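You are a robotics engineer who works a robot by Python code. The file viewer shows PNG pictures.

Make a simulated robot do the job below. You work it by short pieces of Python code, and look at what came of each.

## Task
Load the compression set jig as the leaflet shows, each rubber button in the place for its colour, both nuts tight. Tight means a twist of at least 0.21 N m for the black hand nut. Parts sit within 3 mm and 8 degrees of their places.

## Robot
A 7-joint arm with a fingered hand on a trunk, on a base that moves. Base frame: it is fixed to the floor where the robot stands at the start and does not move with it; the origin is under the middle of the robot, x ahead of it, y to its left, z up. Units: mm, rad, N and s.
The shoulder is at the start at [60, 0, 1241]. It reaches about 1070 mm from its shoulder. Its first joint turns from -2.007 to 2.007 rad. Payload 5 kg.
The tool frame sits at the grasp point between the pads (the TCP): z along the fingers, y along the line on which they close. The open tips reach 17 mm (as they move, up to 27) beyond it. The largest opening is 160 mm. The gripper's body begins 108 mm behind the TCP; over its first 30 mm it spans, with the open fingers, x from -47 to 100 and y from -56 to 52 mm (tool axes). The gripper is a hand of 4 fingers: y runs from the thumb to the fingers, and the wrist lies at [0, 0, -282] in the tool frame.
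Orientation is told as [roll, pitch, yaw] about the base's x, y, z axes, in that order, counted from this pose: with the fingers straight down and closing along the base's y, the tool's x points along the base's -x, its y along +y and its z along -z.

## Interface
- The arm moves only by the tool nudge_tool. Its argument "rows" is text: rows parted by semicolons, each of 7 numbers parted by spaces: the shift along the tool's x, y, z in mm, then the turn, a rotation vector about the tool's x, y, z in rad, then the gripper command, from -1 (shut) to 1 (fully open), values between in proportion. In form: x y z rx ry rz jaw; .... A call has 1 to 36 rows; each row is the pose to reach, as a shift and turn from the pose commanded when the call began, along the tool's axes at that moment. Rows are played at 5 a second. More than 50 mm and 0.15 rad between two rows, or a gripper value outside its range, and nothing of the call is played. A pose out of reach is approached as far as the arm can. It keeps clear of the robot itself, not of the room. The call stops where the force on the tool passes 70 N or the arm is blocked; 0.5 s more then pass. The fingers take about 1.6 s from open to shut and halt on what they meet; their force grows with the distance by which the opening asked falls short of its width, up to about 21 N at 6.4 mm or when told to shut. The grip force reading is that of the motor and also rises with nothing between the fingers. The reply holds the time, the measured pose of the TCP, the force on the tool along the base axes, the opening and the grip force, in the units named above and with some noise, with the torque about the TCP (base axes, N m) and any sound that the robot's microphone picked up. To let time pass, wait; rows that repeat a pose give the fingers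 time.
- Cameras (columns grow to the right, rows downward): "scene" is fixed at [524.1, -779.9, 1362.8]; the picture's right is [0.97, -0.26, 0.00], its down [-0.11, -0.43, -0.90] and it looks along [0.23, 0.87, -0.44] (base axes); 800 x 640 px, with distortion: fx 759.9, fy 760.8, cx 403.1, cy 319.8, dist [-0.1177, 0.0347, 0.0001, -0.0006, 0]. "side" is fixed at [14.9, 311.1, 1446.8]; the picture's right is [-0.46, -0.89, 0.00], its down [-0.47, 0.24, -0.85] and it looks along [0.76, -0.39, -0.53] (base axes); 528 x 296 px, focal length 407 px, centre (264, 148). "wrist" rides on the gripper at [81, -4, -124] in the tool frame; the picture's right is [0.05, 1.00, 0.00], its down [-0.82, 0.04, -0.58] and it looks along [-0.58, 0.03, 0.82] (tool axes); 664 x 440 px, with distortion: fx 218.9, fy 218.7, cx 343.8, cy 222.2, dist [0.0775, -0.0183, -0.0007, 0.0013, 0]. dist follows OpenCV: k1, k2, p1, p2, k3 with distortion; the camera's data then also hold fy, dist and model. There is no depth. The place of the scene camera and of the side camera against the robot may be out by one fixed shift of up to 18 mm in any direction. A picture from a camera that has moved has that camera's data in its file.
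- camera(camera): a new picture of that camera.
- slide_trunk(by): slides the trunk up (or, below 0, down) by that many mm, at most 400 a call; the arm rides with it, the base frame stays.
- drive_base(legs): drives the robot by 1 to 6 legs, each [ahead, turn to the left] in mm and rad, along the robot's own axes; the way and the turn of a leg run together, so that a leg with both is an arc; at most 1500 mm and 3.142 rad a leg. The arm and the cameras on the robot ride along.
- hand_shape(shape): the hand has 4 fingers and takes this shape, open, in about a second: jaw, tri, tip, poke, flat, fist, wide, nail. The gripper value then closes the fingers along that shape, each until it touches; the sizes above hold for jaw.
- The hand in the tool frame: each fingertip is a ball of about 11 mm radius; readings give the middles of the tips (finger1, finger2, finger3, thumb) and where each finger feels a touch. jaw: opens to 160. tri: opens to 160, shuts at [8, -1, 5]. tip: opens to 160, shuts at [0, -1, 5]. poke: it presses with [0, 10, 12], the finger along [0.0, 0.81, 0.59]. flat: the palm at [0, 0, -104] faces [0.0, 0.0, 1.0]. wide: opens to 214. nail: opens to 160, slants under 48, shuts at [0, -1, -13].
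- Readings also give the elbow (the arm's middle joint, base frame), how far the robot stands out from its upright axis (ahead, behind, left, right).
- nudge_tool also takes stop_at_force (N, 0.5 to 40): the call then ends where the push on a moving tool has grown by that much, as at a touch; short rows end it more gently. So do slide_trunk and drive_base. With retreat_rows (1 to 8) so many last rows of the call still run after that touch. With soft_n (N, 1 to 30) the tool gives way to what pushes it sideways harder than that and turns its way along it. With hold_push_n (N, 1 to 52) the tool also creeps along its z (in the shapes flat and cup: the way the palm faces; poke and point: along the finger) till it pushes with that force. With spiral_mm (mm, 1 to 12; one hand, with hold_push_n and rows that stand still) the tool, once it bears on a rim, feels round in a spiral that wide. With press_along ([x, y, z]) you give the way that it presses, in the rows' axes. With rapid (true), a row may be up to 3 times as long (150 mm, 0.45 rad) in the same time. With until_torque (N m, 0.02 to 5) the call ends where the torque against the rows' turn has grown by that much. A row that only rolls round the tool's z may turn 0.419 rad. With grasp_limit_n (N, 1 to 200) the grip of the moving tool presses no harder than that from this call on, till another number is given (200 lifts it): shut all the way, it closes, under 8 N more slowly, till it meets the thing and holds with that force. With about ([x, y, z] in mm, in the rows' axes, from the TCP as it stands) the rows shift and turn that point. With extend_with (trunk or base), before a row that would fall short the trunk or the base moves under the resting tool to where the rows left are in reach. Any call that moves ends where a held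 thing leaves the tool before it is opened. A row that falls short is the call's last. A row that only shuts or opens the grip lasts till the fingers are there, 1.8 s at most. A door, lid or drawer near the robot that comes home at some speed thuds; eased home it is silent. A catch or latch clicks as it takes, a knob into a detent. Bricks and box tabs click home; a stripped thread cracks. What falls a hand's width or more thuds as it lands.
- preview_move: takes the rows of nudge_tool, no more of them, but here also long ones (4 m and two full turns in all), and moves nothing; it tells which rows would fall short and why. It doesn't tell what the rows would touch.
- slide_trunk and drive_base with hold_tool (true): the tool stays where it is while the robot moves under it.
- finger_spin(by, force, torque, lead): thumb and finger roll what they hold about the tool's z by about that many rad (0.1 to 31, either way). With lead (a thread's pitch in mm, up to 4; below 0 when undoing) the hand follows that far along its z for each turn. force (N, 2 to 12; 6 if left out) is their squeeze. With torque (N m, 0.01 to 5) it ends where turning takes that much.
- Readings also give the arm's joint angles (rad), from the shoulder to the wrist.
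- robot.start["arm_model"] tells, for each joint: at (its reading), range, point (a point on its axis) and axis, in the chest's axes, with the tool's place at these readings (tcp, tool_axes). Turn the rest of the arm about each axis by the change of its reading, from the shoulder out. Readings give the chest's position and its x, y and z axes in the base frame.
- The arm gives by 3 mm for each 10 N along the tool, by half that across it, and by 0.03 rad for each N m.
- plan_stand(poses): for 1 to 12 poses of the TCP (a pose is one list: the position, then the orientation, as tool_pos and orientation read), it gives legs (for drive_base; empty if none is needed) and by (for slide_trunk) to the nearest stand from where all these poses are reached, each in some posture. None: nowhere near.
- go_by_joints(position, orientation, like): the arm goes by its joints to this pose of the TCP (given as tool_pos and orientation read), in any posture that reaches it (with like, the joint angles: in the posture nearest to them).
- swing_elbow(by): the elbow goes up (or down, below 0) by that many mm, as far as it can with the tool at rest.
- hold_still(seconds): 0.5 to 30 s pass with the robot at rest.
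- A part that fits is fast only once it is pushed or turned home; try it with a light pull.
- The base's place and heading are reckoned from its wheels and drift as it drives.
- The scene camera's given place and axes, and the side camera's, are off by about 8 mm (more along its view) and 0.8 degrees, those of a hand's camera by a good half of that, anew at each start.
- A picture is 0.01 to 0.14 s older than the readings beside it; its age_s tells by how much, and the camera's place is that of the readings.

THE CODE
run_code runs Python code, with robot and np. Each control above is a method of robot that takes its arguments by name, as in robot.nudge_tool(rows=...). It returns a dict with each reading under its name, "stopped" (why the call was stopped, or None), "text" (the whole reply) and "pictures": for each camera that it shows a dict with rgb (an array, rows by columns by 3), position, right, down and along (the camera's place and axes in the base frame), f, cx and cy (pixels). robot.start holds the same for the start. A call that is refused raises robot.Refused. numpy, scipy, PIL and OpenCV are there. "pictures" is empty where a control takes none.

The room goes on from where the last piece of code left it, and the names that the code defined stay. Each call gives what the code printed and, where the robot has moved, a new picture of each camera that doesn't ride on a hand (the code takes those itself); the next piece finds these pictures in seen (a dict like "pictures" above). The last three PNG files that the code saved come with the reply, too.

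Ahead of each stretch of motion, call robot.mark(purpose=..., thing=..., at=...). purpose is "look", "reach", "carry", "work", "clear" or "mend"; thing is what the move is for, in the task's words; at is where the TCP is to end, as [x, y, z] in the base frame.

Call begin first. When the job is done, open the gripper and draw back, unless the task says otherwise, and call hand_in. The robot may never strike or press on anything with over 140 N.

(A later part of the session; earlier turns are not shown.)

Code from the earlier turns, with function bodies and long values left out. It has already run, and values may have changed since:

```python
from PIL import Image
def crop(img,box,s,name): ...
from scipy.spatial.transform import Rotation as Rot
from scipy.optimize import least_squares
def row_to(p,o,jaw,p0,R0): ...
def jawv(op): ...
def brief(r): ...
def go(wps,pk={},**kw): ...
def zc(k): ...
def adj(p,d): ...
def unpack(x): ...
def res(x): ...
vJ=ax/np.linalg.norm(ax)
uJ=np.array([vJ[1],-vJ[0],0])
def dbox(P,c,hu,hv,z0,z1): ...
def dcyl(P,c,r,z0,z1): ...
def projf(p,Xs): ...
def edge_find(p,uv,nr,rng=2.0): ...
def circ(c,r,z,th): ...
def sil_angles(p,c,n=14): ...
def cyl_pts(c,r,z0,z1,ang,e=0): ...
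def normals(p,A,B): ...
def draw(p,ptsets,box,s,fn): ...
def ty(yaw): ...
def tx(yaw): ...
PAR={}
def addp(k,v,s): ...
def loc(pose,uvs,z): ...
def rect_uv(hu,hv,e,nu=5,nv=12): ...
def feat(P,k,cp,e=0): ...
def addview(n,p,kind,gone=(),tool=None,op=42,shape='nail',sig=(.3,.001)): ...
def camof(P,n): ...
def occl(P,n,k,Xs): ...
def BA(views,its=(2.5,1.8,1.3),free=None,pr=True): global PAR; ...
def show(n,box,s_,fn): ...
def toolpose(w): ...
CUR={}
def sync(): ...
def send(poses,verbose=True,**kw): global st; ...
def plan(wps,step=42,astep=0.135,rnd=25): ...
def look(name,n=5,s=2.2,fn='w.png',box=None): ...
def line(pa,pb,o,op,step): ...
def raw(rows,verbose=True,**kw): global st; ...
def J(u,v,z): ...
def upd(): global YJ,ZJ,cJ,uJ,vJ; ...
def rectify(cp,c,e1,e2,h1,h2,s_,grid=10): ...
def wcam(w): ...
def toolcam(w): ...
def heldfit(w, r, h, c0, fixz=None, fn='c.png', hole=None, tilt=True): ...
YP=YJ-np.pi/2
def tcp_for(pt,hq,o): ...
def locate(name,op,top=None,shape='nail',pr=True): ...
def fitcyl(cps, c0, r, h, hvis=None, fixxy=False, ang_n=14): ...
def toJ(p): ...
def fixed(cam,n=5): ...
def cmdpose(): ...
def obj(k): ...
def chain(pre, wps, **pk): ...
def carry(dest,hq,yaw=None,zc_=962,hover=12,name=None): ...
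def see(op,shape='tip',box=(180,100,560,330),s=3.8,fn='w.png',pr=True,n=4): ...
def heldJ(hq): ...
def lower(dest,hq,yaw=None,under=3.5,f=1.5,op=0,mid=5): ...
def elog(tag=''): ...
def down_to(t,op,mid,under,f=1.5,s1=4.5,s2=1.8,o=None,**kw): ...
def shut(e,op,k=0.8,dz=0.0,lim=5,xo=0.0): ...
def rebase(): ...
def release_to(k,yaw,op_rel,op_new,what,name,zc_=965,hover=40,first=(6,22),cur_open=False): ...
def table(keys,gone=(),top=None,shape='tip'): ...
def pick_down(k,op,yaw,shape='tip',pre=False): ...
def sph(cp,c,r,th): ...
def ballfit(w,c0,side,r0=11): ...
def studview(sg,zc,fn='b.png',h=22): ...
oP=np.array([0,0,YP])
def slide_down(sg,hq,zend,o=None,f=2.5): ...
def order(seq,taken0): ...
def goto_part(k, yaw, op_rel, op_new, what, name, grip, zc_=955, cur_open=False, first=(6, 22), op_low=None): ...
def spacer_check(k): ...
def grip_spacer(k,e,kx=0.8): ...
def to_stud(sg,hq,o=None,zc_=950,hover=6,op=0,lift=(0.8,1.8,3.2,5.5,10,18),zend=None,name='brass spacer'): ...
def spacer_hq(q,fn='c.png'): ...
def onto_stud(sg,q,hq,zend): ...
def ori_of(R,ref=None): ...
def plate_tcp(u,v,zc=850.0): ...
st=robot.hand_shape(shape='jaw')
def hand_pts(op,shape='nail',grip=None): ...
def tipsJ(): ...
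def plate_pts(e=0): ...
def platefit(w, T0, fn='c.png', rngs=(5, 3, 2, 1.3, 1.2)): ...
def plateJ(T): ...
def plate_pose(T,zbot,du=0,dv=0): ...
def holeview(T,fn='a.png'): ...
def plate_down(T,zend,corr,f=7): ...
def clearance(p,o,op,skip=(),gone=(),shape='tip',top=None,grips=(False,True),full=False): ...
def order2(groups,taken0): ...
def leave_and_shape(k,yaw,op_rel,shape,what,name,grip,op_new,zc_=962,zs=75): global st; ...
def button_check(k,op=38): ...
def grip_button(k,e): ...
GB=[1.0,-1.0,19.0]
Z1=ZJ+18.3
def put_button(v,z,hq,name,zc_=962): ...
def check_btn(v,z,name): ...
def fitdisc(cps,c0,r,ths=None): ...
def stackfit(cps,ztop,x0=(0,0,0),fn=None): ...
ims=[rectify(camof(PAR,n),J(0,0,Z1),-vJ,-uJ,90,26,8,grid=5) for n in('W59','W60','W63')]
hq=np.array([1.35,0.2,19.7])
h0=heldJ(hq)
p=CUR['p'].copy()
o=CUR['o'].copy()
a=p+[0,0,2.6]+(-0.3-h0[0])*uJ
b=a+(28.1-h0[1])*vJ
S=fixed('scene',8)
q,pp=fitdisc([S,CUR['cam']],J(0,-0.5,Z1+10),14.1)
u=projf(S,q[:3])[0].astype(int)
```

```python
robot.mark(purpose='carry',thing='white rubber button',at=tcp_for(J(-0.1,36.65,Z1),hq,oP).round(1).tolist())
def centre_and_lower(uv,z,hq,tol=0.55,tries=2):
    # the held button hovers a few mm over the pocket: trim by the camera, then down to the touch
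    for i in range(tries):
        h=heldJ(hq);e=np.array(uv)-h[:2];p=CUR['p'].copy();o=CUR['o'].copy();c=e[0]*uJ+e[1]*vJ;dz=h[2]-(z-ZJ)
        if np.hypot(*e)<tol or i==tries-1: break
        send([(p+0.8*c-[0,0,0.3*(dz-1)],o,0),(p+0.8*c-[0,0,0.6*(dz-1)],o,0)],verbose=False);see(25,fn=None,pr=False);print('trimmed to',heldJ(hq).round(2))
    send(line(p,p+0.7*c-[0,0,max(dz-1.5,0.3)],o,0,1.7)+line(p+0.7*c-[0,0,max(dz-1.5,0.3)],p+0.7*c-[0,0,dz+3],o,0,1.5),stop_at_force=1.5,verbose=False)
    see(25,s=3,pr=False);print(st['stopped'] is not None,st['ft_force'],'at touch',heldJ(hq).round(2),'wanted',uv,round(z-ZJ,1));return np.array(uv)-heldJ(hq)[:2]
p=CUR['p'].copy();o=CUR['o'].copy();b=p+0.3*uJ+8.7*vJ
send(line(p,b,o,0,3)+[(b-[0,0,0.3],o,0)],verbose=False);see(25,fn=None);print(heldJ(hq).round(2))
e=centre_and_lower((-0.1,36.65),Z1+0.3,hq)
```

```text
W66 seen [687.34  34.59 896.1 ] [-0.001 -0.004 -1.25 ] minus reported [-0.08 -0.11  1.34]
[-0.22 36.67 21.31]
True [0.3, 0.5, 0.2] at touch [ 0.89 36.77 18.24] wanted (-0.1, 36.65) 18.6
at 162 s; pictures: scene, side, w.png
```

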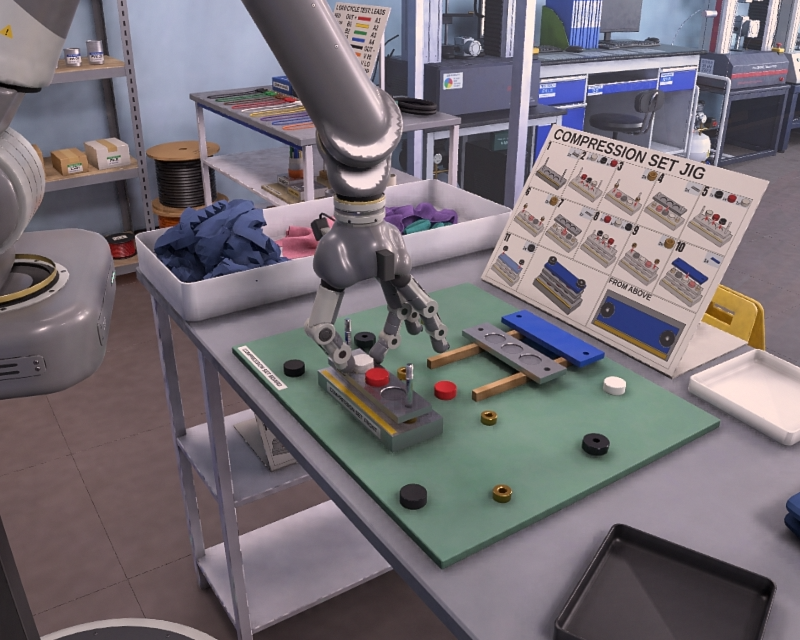

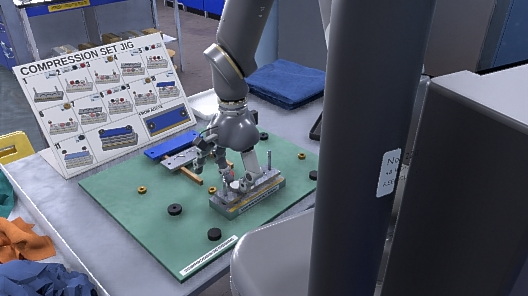

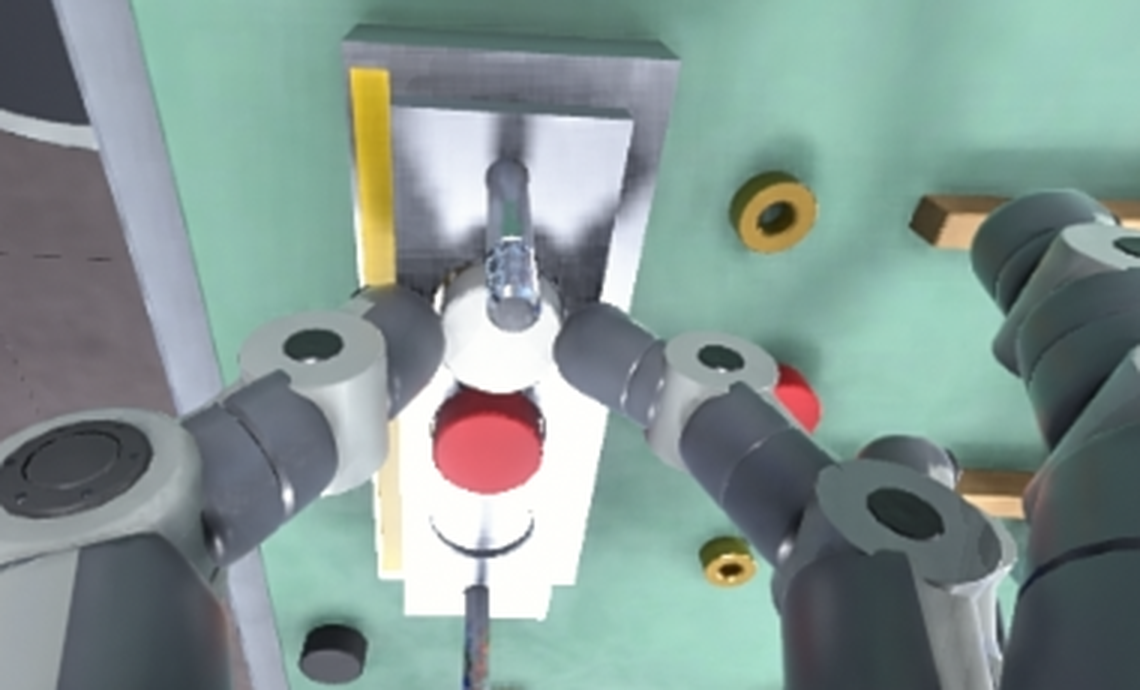

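```python
import inspect
names=['send','raw','line','plan','chain','go','rebase','sync','see','heldJ','tcp_for','goto_part','leave_and_shape','button_check','grip_button','put_button','carry','centre_and_lower','check_btn','spacer_check','grip_spacer','to_stud','spacer_hq','onto_stud']
w=see(25,s=3);print(heldJ(hq).round(2),hq);print(st['text'])
```

```text
W68 seen [688.37  35.03 893.01] [-0.001 -0.003 -1.25 ] minus reported [ 0.   -0.   -0.01]
[ 0.9  36.76 18.23] [ 1.35  0.2  19.7 ]
time_s: 161.9
tool_pos: [689.3, 35.5, 894.2]
orientation: [-0.003, -0.003, -1.25]
ft_force: [0.3, 0.5, 0.2]
torque: [-0.05, 0.0, 0.01]
opening: 23.9
finger_force: 4.5
shape: tip
fingertips: [[30.2, 99.9, 2.6], [0.3, 21.3, 5.4], [-30.4, 99.9, 1.4], [0.4, -25.0, 4.9]]
touch: [-, [0.4, 13.8, 6.8], -, [-1.3, -14.2, 8.3]]
joint angles: [0.03, 0.361, 0.126, 2.276, -0.246, 0.592, -0.3]
elbow: [467.2, -0.1, 1501.0]
joints allow a turn about the tool's z of: [5.236, -3.316]
trunk travel left (down, up): [-761.0, 229.0]
robot x, y, heading: [231.6, -0.0, 0.0]
stands out: [577.0, 302.0, 345.0, 345.0]
chest position: [233.1, 0.2, 1152.2]
chest axes: [[1.0, 0.0027, -0.0001], [-0.0027, 1.0, -0.0001], [0.0001, 0.0001, 1.0]]
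stopped in row 4: the force on the tool changed by as much as was asked; the commanded pose now lies on the row's line, as far along as the tool got
at 162 s; pictures: w.png
```

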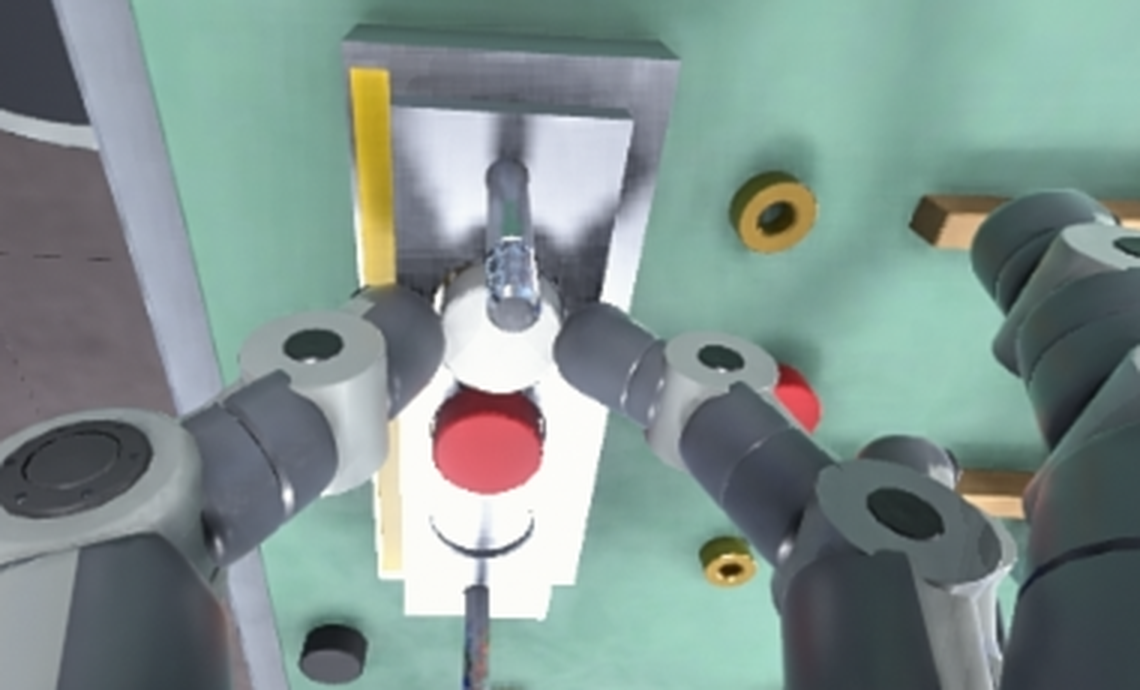

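```python
robot.mark(purpose='carry',thing='white rubber button',at=tcp_for(J(0,36.65,Z1-2.9),hq,YP).round(1).tolist())
print((CUR['R'].T@uJ).round(3),(CUR['R'].T@vJ).round(3))
raw('0 -0.6 -0.3 0 0 0 -1;0 -1.0 -0.3 0 0 0 -1;0 -1.0 0.8 0 0 0 -1;0 -1.0 2 0 0 0 -1;0 -1.0 3.2 0 0 0 -1;0 -1.0 4.4 0 0 0 -1',stop_at_force=2.0)
w=see(25,s=3);print(heldJ(hq).round(2),Z1-ZJ,st['stopped'])
```

```text
[ 0.002  1.    -0.001] [ 1.    -0.002 -0.003]
t 163.3 pos [690.0, 36.1, 893.9] ori [-0.003, -0.003, -1.25] F [0.1, -0.3, 1.7] T [0.0, -0.04, 0.01] open 23.8 ff 4.8 stop stopped in row 4: the force on the tool changed by as much as was asked; the commanded pose now lies on the row's line, as far along as the tool got
   tips [[30.2, 99.9, 2.6], [0.3, 21.3, 5.4], [-30.4, 99.9, 1.4], [0.4, -25.0, 4.9]]
   > touch: [-, [0.8, 15.4, 7.4], -, [-1.4, -14.3, 7.6]]
   > joints allow a turn about the tool's z of: [5.236, -3.316]
   > stopped in row 4: the force on the tool changed by as much as was asked; the commanded pose now lies on the row's line, as far along as the tool got
   cam pose [686.9  35.3 893. ] [-0.001 -0.002 -1.25 ]
W69 seen [687.6   35.48 892.84] [-0.001 -0.002 -1.249] minus reported [ 0.74  0.23 -0.16]
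[ 0.32 37.45 18.06] 18.299999999999955 stopped in row 4: the force on the tool changed by as much as was asked; the commanded pose now lies on the row's line, as far along as the tool got
at 163 s; pictures: scene, side, w.png
```

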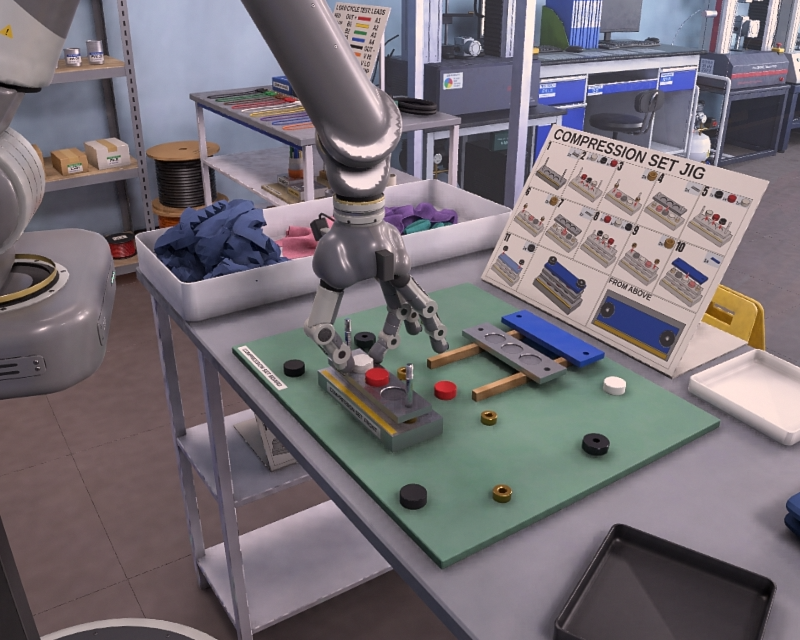

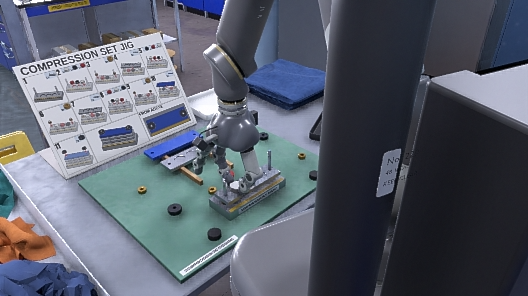

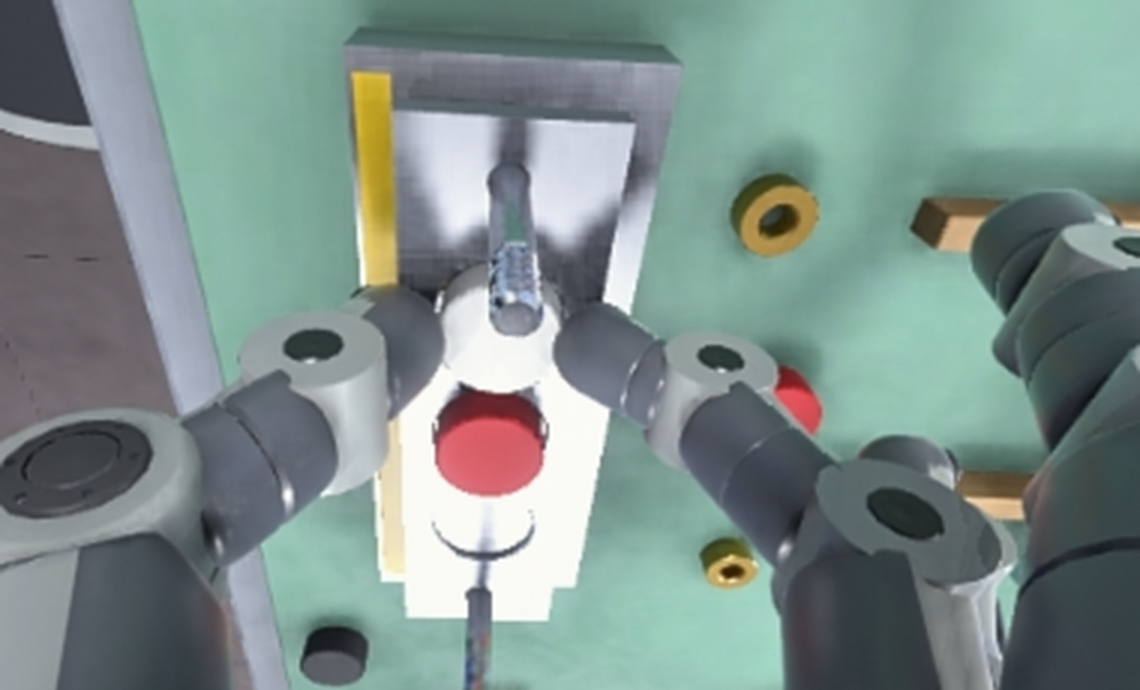

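```python
raw('-0.4 -0.15 -0.6 0 0 0 -1;-0.6 -0.25 -0.5 0 0 0 -1',verbose=False)
w=see(25,s=3,fn=None);print(heldJ(hq).round(2),st['ft_force'])
print(heldfit(w,14.1,12.2,[hq[0],hq[1],hq[2]-12.2],fn='c.png',tilt=False,fixz=0.05))
```

```text
W70 seen [687.4   34.72 893.  ] [-0.002 -0.002 -1.25 ] minus reported [-0.38 -0.64 -0.81]
[-0.13 36.8  18.22] [-0.1, 0.1, 1.1]
(array([ 1.339, -0.033,  7.488, -0.   , -0.001]), np.float64(0.2614184083976988), np.int64(39))
at 164 s; pictures: scene, side, c.png
```

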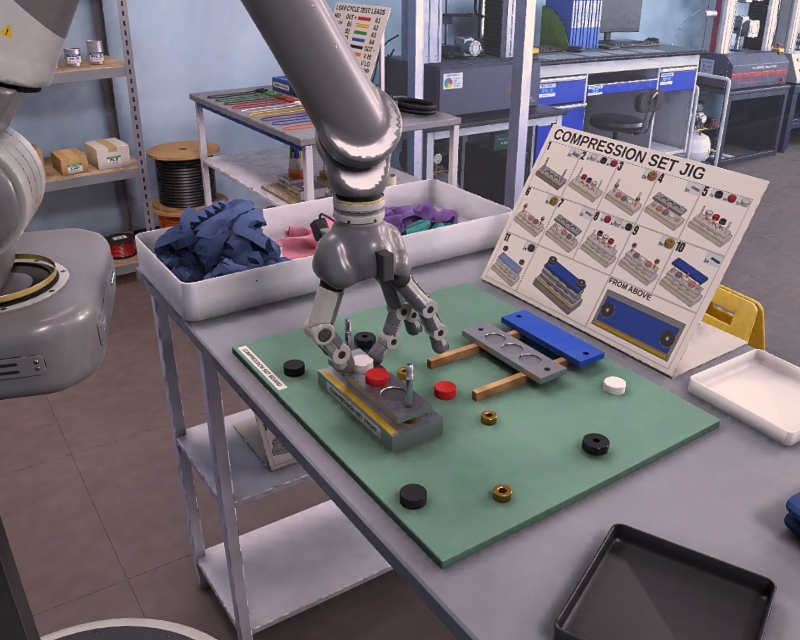

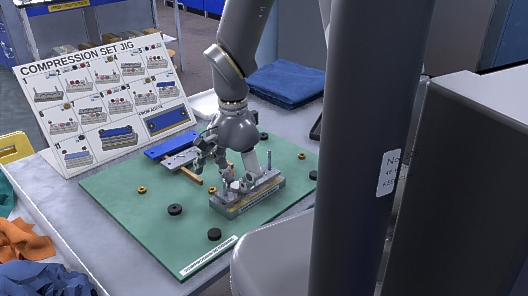

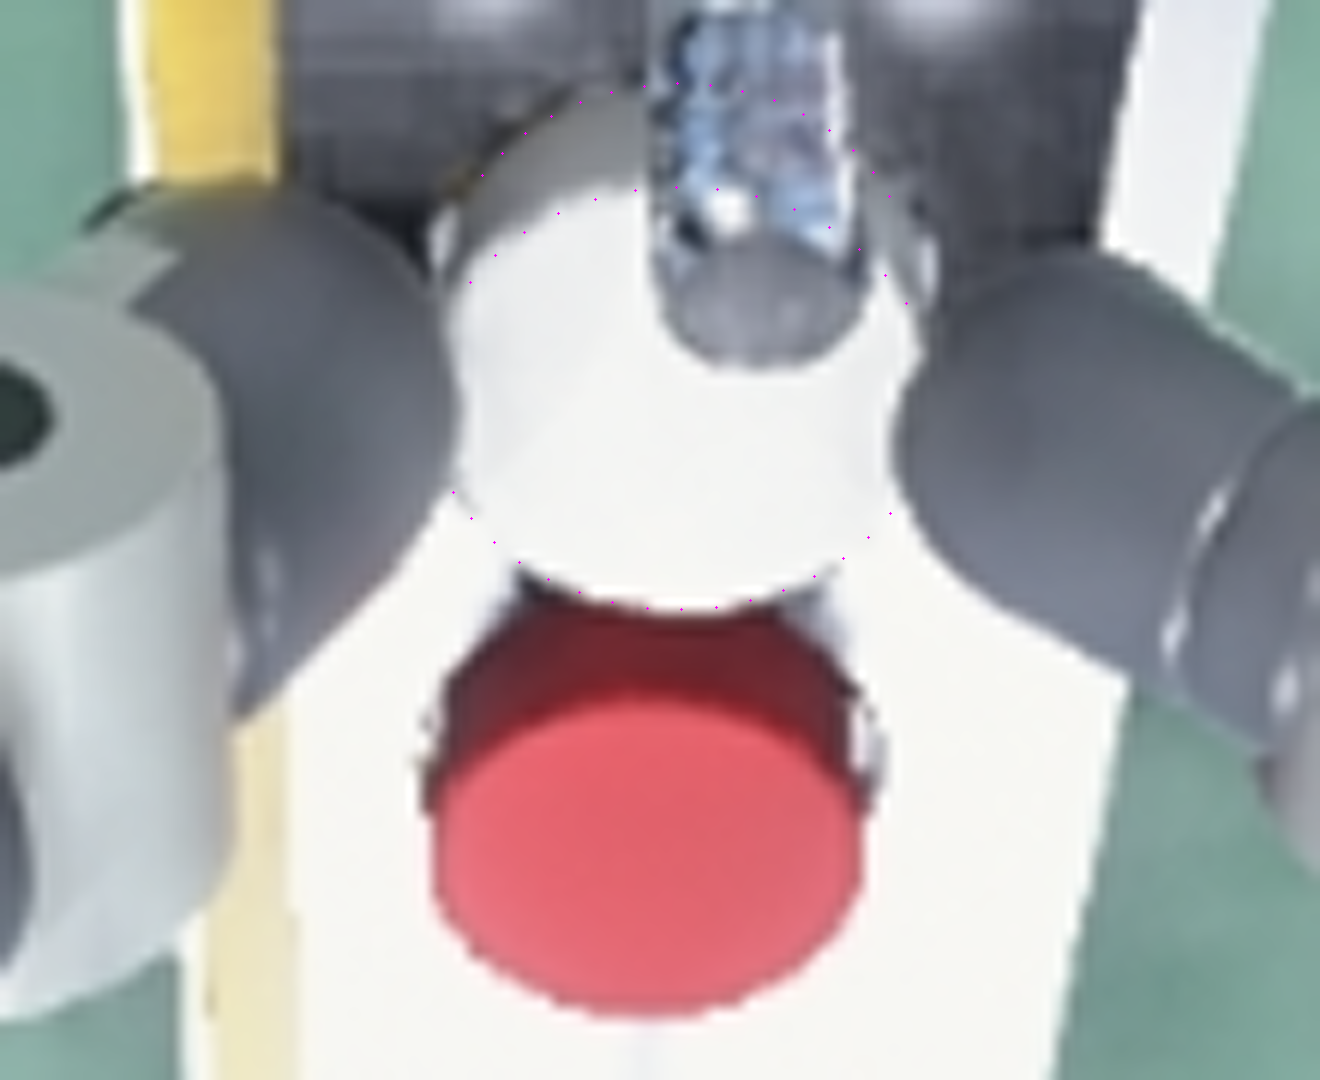

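```python
robot.mark(purpose='clear',thing='white rubber button',at=np.r_[CUR['p'][:2],962].round(1).tolist())
raw('0 0 0 0 0 0 %.4f'%jawv(38),verbose=False)
w=see(38,box=(270,160,420,300),s=8,fn='a.png')
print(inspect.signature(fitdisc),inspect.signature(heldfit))
q=heldfit(w,14.1,12.2,[hq[0],hq[1],hq[2]-12.2+2.9],fn='c.png',tilt=True,fixz=3);print(q, heldJ(q[0][:3]).round(2))
```

```text
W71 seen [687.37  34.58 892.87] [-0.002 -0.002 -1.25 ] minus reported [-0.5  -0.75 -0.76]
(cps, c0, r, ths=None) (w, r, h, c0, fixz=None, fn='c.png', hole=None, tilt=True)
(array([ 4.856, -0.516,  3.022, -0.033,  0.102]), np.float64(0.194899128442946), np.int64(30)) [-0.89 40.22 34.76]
at 165 s; pictures: scene, side, a.png, c.png
```

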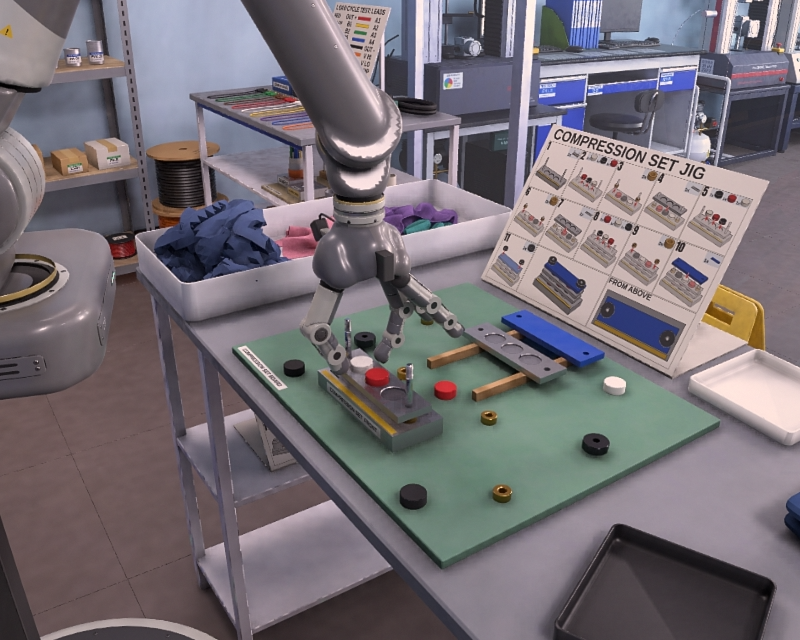

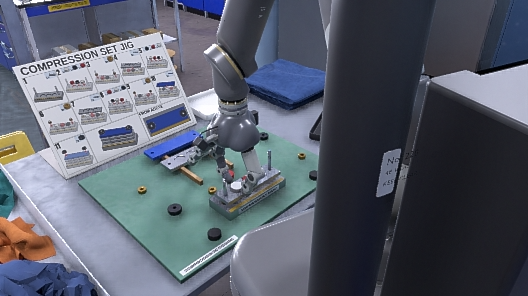

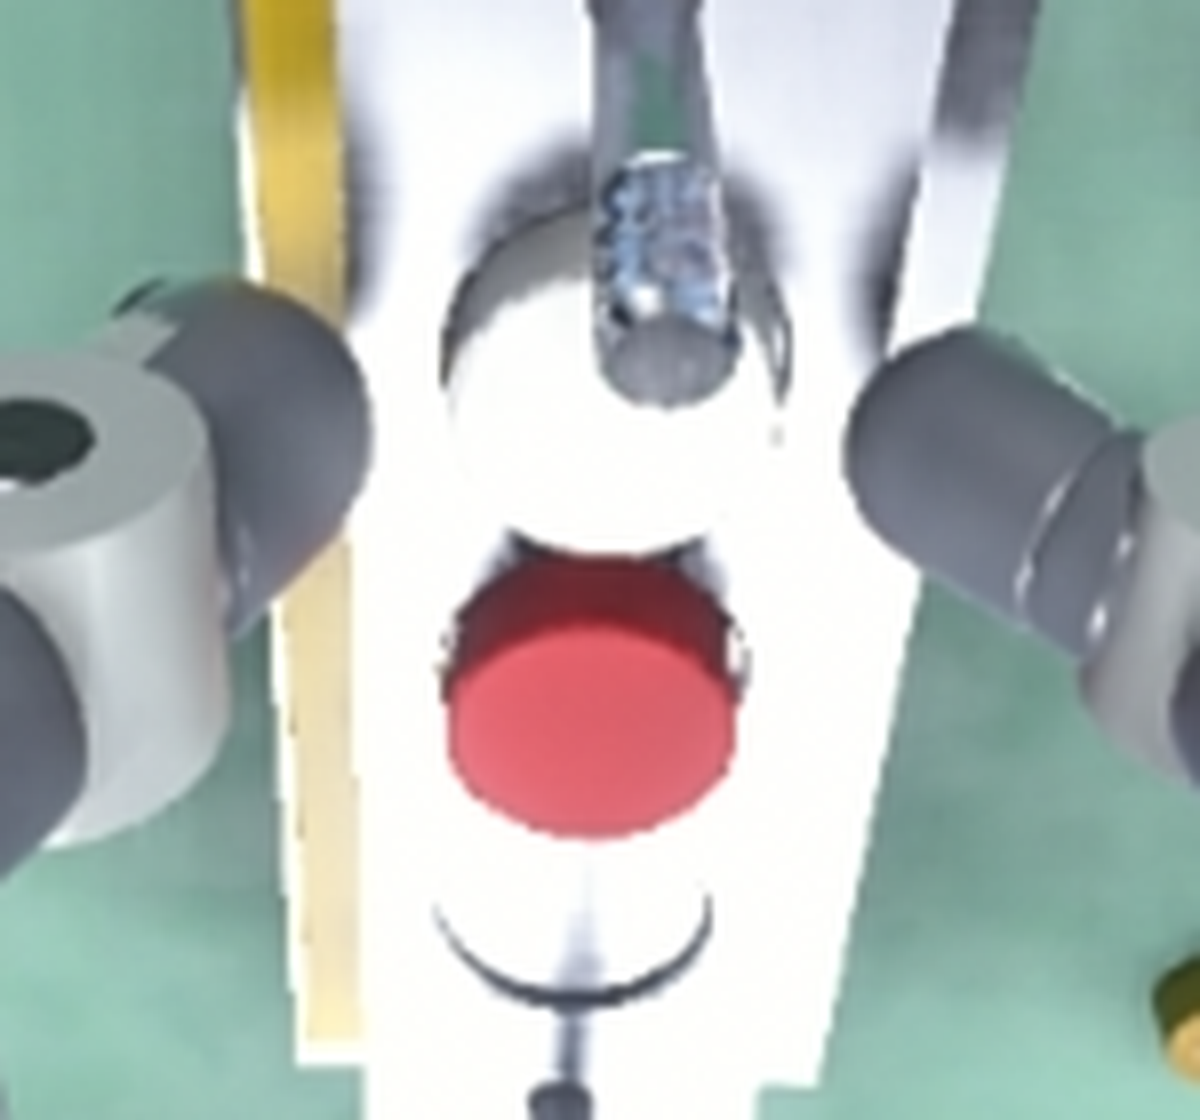

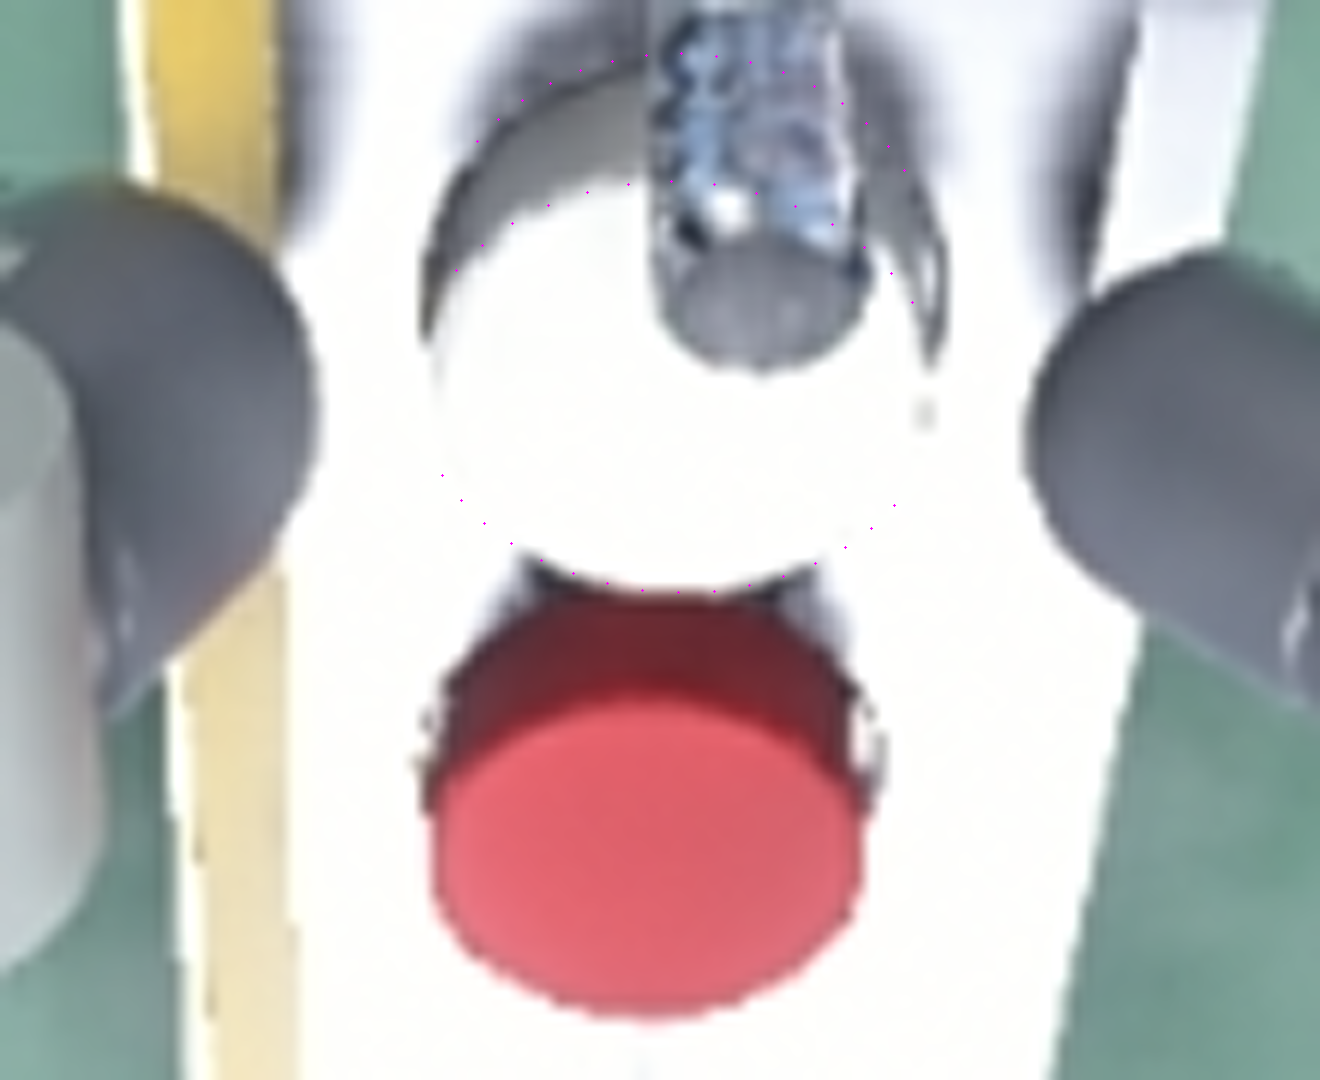

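```python
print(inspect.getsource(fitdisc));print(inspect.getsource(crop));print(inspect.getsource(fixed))
sc=fixed('scene',8);sd=fixed('side',8)
for v,nm in((36.65,'white'),(-0.33,'red')):
    check_btn(v,Z1,nm)
    r=fitdisc([sc,sd],J(0,v,Z1+9.4),14.1);print(r)
crop(sc,(330,335,420,415),12,'a.png')
```

```text
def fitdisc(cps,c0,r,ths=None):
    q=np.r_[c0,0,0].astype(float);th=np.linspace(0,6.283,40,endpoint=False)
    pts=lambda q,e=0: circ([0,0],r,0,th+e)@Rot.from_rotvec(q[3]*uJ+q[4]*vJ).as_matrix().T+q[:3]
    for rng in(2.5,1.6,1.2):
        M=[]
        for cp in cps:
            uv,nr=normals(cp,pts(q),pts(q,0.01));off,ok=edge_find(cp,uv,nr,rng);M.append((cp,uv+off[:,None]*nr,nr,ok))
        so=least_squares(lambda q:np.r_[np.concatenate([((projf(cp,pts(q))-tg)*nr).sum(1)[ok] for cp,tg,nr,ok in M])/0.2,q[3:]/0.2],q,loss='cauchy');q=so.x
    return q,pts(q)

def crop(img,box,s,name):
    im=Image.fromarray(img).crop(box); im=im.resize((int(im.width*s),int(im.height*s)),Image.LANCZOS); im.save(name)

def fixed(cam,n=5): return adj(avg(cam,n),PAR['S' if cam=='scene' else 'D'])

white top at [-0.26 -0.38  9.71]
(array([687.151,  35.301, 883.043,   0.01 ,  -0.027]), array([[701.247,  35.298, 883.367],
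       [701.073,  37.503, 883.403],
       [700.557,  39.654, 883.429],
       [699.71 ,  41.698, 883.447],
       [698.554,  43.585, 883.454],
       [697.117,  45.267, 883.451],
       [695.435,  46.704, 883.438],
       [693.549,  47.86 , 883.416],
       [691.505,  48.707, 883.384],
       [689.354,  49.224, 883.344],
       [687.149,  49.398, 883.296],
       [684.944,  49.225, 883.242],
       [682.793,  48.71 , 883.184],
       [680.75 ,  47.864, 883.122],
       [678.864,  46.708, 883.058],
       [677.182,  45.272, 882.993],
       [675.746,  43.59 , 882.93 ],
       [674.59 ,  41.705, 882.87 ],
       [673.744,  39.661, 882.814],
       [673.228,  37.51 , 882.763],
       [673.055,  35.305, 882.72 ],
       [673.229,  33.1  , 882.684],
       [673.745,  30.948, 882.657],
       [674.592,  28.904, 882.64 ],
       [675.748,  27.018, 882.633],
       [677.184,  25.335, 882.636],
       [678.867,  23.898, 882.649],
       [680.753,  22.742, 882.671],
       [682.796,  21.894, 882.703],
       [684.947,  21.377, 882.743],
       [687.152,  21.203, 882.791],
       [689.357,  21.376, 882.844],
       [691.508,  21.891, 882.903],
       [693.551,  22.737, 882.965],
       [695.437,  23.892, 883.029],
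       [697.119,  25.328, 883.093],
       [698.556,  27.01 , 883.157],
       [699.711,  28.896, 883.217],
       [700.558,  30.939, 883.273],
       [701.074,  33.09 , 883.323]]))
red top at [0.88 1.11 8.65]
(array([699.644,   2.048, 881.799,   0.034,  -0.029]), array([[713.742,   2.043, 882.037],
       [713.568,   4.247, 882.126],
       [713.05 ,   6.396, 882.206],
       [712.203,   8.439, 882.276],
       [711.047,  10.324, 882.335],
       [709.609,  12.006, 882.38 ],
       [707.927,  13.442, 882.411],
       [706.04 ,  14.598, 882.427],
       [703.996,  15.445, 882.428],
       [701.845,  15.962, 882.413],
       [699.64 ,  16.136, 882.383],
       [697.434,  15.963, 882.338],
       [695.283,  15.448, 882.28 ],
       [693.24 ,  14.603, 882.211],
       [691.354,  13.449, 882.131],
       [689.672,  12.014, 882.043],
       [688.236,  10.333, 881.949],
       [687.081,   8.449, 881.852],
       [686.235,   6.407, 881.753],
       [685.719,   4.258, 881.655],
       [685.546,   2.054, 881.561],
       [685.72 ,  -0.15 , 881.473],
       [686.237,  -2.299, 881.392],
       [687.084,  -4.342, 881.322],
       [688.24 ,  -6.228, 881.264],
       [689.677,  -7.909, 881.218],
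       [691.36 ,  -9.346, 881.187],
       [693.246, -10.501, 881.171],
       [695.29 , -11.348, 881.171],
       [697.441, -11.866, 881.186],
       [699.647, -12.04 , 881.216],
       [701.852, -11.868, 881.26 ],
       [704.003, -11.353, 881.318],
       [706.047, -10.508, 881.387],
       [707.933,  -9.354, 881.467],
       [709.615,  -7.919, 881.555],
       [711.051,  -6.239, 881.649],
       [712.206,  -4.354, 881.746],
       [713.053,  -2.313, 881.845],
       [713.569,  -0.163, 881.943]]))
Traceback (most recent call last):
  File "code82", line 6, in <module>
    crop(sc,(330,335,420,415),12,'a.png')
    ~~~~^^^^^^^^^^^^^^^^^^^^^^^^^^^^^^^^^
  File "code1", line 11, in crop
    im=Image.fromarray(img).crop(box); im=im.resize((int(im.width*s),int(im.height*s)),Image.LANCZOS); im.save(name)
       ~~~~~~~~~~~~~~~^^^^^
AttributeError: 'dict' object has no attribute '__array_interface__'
at 165 s; pictures: none, as the robot has not moved
```

```python
print(GB)
goto_part('blackA',-1.15,38,38,'white rubber button','black rubber button',GB,zc_=962,cur_open=True)
e=button_check('blackA')
```

```text
[1.0, -1.0, 19.0]
t 168.6 pos [612.0, 121.9, 850.9] ori [-0.004, 0.002, -1.151] F [0.3, -0.6, 1.4] T [0.03, -0.01, 0.02] open 38.2 ff 0.1 stop None
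   tips [[29.7, 121.4, -12.8], [0.5, 29.2, 6.3], [-30.1, 125.3, -15.2], [0.8, -31.8, 3.7]]
   > touch: [-, [-1.8, 27.7, 19.0], -, [-1.7, -36.3, 19.2]]
   > joints allow a turn about the tool's z of: [4.887, -3.665]
   cam pose [611.  123.  848.7] [-0.001  0.002 -1.151] err [-0.9  2.2 -0.3]
W72 seen [611.48 122.27 849.37] [-0.001  0.001 -1.15 ] minus reported [ 0.49 -0.77  0.7 ]
part in tool frame [-0.53 -1.21 19.37]
at 169 s; pictures: scene, side, a.png
```

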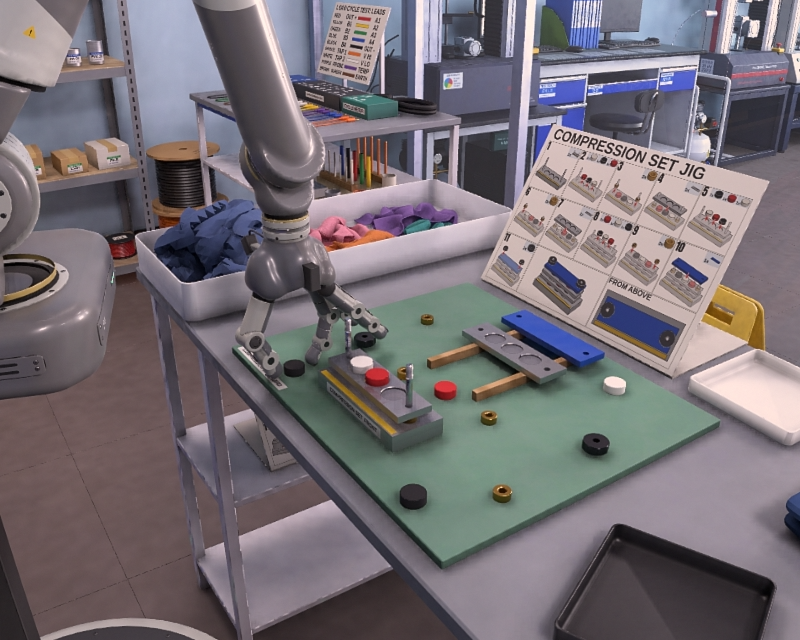

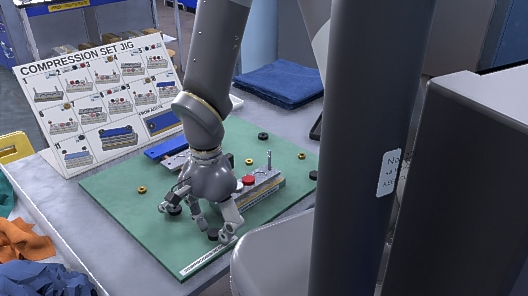

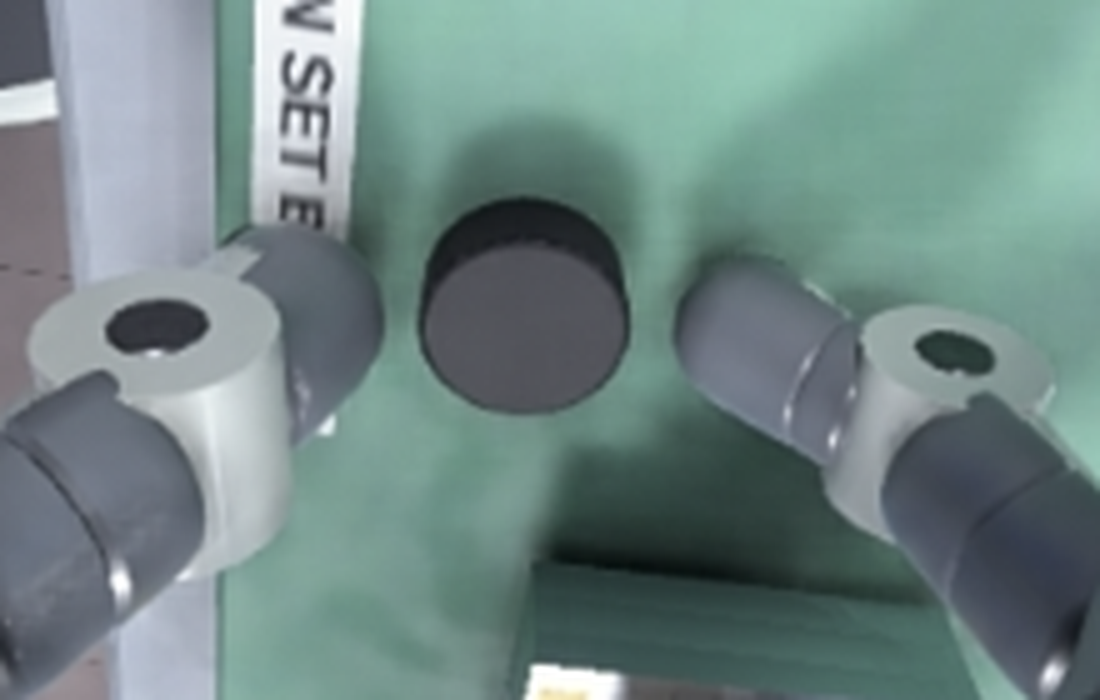

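```python
e[2]=min(e[2],19.2)
hq=grip_button('blackA',e);print(hq,st['opening'])
def carry2(dest,hq,name,zc_=962,hover=5,yaw=None):
    yaw=YP if yaw is None else yaw
    rebase();t=tcp_for(dest,hq,yaw);p=CUR['p'].copy();o=CUR['o'].copy();o2=np.array([0,0,yaw])
    robot.mark(purpose='carry',thing=name,at=t.round(1).tolist())
    dirv=np.r_[(t-p)[:2],0];L=np.linalg.norm(dirv);dirv/=L
    pre=[(p+[0,0,6],o,0),(p+[0,0,18],o,0)]
    rows=chain(pre,[(np.r_[(p+dirv*min(25,L/4))[:2],zc_],o+(o2-o)*0.15,0),(np.r_[t[:2],zc_+2],yaw,0),(t+[0,0,hover+16],yaw,0)],rnd=22)
    rows+=[(t+[0,0,hover+z],o2,0) for z in(10,5.5,2.5,0.8,0)]
    return send(rows)
if st['opening']>22:
    carry2(J(-0.4,-37.35,Z1),hq,'black rubber button')
    w=see(25,fn='w.png');print('hover',heldJ(hq).round(2),'in hand',heldfit(w,14.1,12.2,[hq[0],hq[1],hq[2]-12.2],fn=None,tilt=False,fixz=0.05)[0][:3])
```

```text
t 169.4 pos [612.3, 119.1, 850.4] ori [-0.01, 0.0, -1.152] F [-3.7, -0.6, 5.7] T [-0.06, 0.2, -0.03] open 25.3 ff 0.1 stop None
   tips [[30.5, 121.4, -12.2], [0.0, 23.0, 6.9], [-30.1, 125.3, -15.2], [-1.0, -28.1, 4.6]]
   > touch: [-, [-0.8, 15.6, 11.4], -, [-2.0, -31.4, 19.0]]
   > joints allow a turn about the tool's z of: [4.887, -3.665]
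   cam pose [610.7 119.5 848.9] [-0.009  0.002 -1.152]
W73 seen [611.19 118.6  849.17] [-0.008  0.    -1.152] minus reported [ 0.46 -0.86  0.22]
(array([ 1.821, -0.979,  6.972, -0.   ,  0.002]), np.float64(0.22365286064406853), np.int64(46))
[ 1.821 -0.979 19.172] 25.3
t 172.9 pos [713.8, -34.9, 899.3] ori [0.001, -0.001, -1.245] F [-0.2, -0.1, -0.9] T [-0.02, 0.0, 0.01] open 24.4 ff 4.7 stop None
   tips [[29.3, 110.5, -2.0], [0.2, 21.6, 6.0], [-30.5, 100.8, 1.7], [-0.4, -25.2, 4.1]]
   > touch: [-, [0.4, 12.0, 6.0], -, [-1.4, -14.7, 6.8]]
   > joints allow a turn about the tool's z of: [5.411, -3.142]
   cam pose [711.5 -35.2 898. ] [ 0.005 -0.001 -1.245] err [-0.4  0.5  0.5]
W74 seen [712.03 -36.14 898.74] [ 0.004 -0.002 -1.244] minus reported [ 0.51 -0.89  0.7 ]
hover [ -0.38 -37.75  24.48] in hand [ 1.653 -0.903  6.999]
at 173 s; pictures: scene, side, a.png, w.png
```

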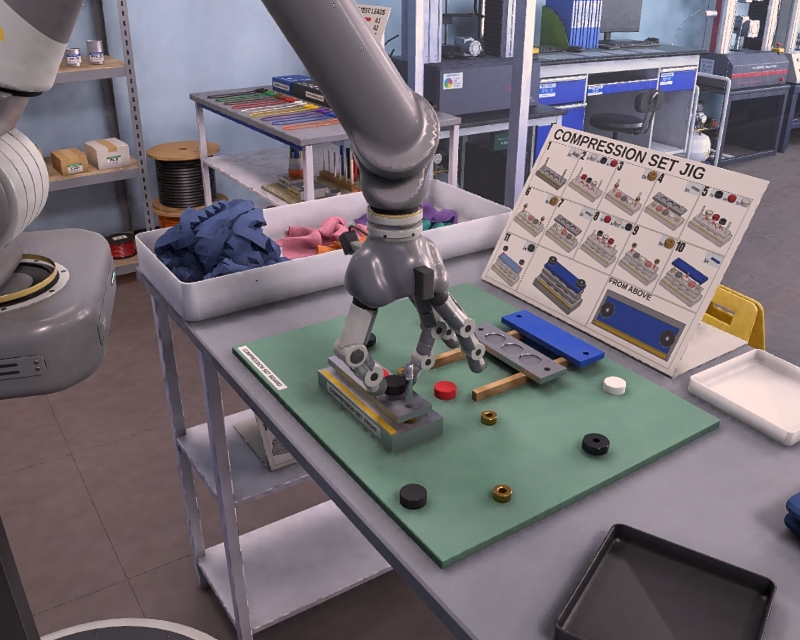

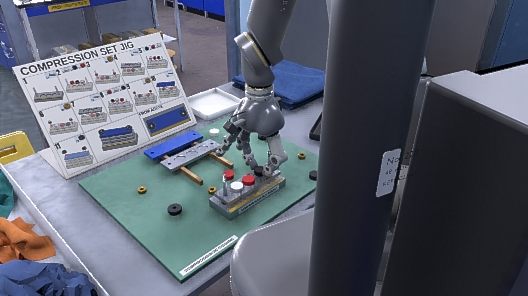

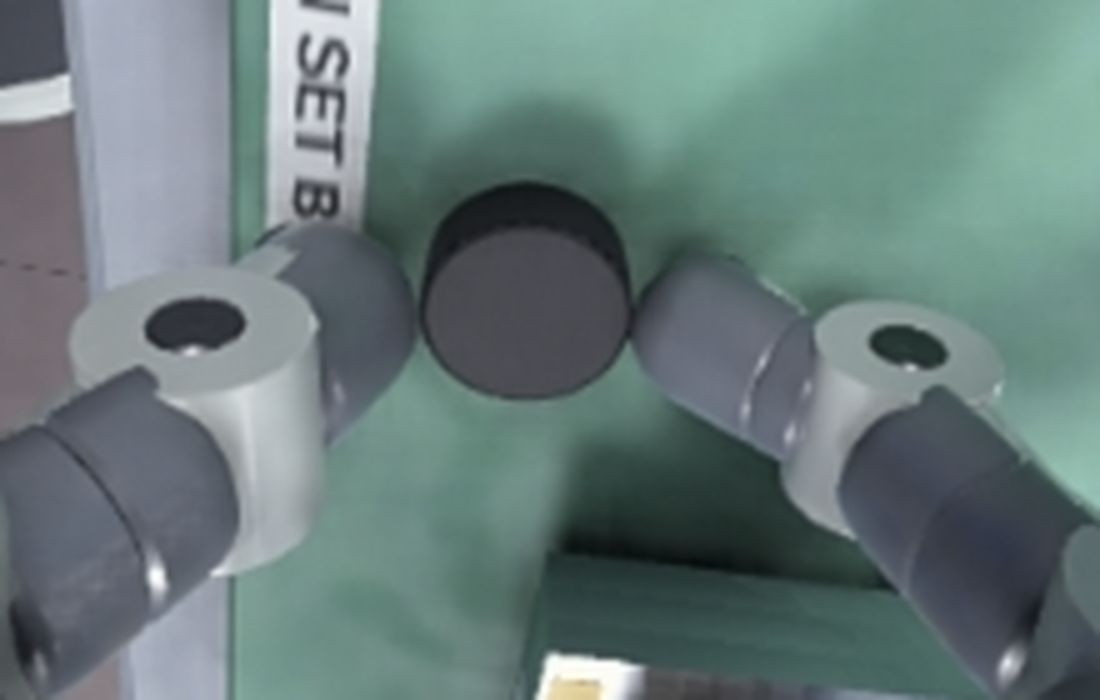

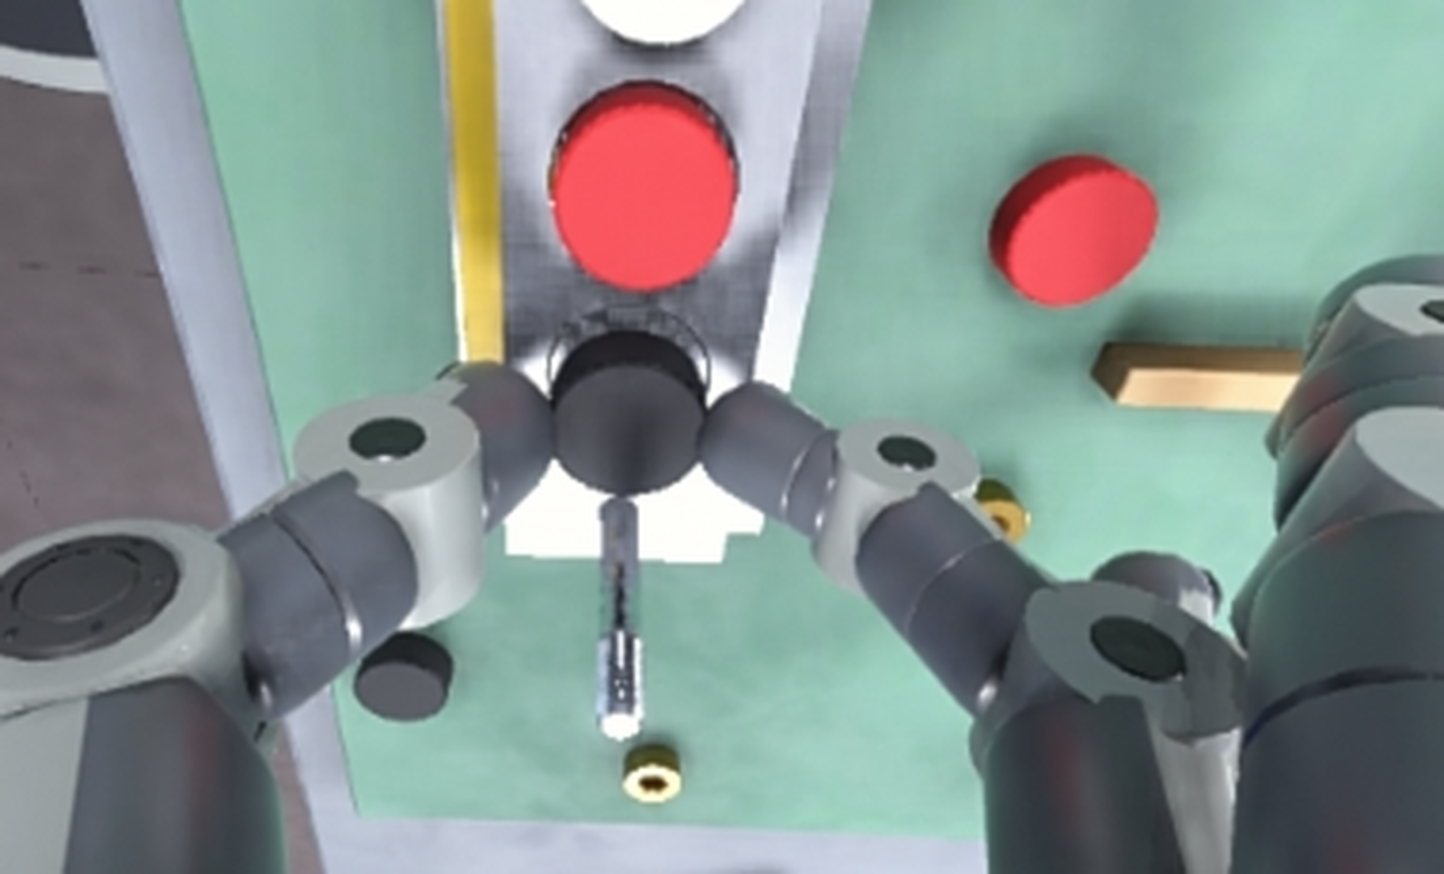

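```python
hq=np.array([1.7,-0.92,19.2])
def down_to(uv,z,hq,k=0.7):
    h=heldJ(hq);e=np.array(uv)-h[:2];p=CUR['p'].copy();o=CUR['o'].copy();c=k*(e[0]*uJ+e[1]*vJ);dz=h[2]-(z-ZJ)
    a=p+c-[0,0,max(dz-1.5,0.3)]
    send(line(p,a,o,0,1.7)+line(a,p+c-[0,0,dz+3],o,0,1.5),stop_at_force=1.5,verbose=False)
    w=see(25,s=3,pr=False);print(st['stopped'] is not None,st['ft_force'],'at touch',heldJ(hq).round(2),'wanted',uv,round(z-ZJ,1))
    print('in hand',heldfit(w,14.1,12.2,[hq[0],hq[1],hq[2]-12.2],fn=None,tilt=False,fixz=0.05)[0][:3]);return np.array(uv)-heldJ(hq)[:2]
er=down_to((-0.4,-37.35),Z1,hq)
```

```text
True [-0.2, 1.5, 1.1] at touch [  0.34 -36.92  18.73] wanted (-0.4, -37.35) 18.3
in hand [ 1.565 -1.128  7.012]
at 174 s; pictures: scene, side, w.png
```

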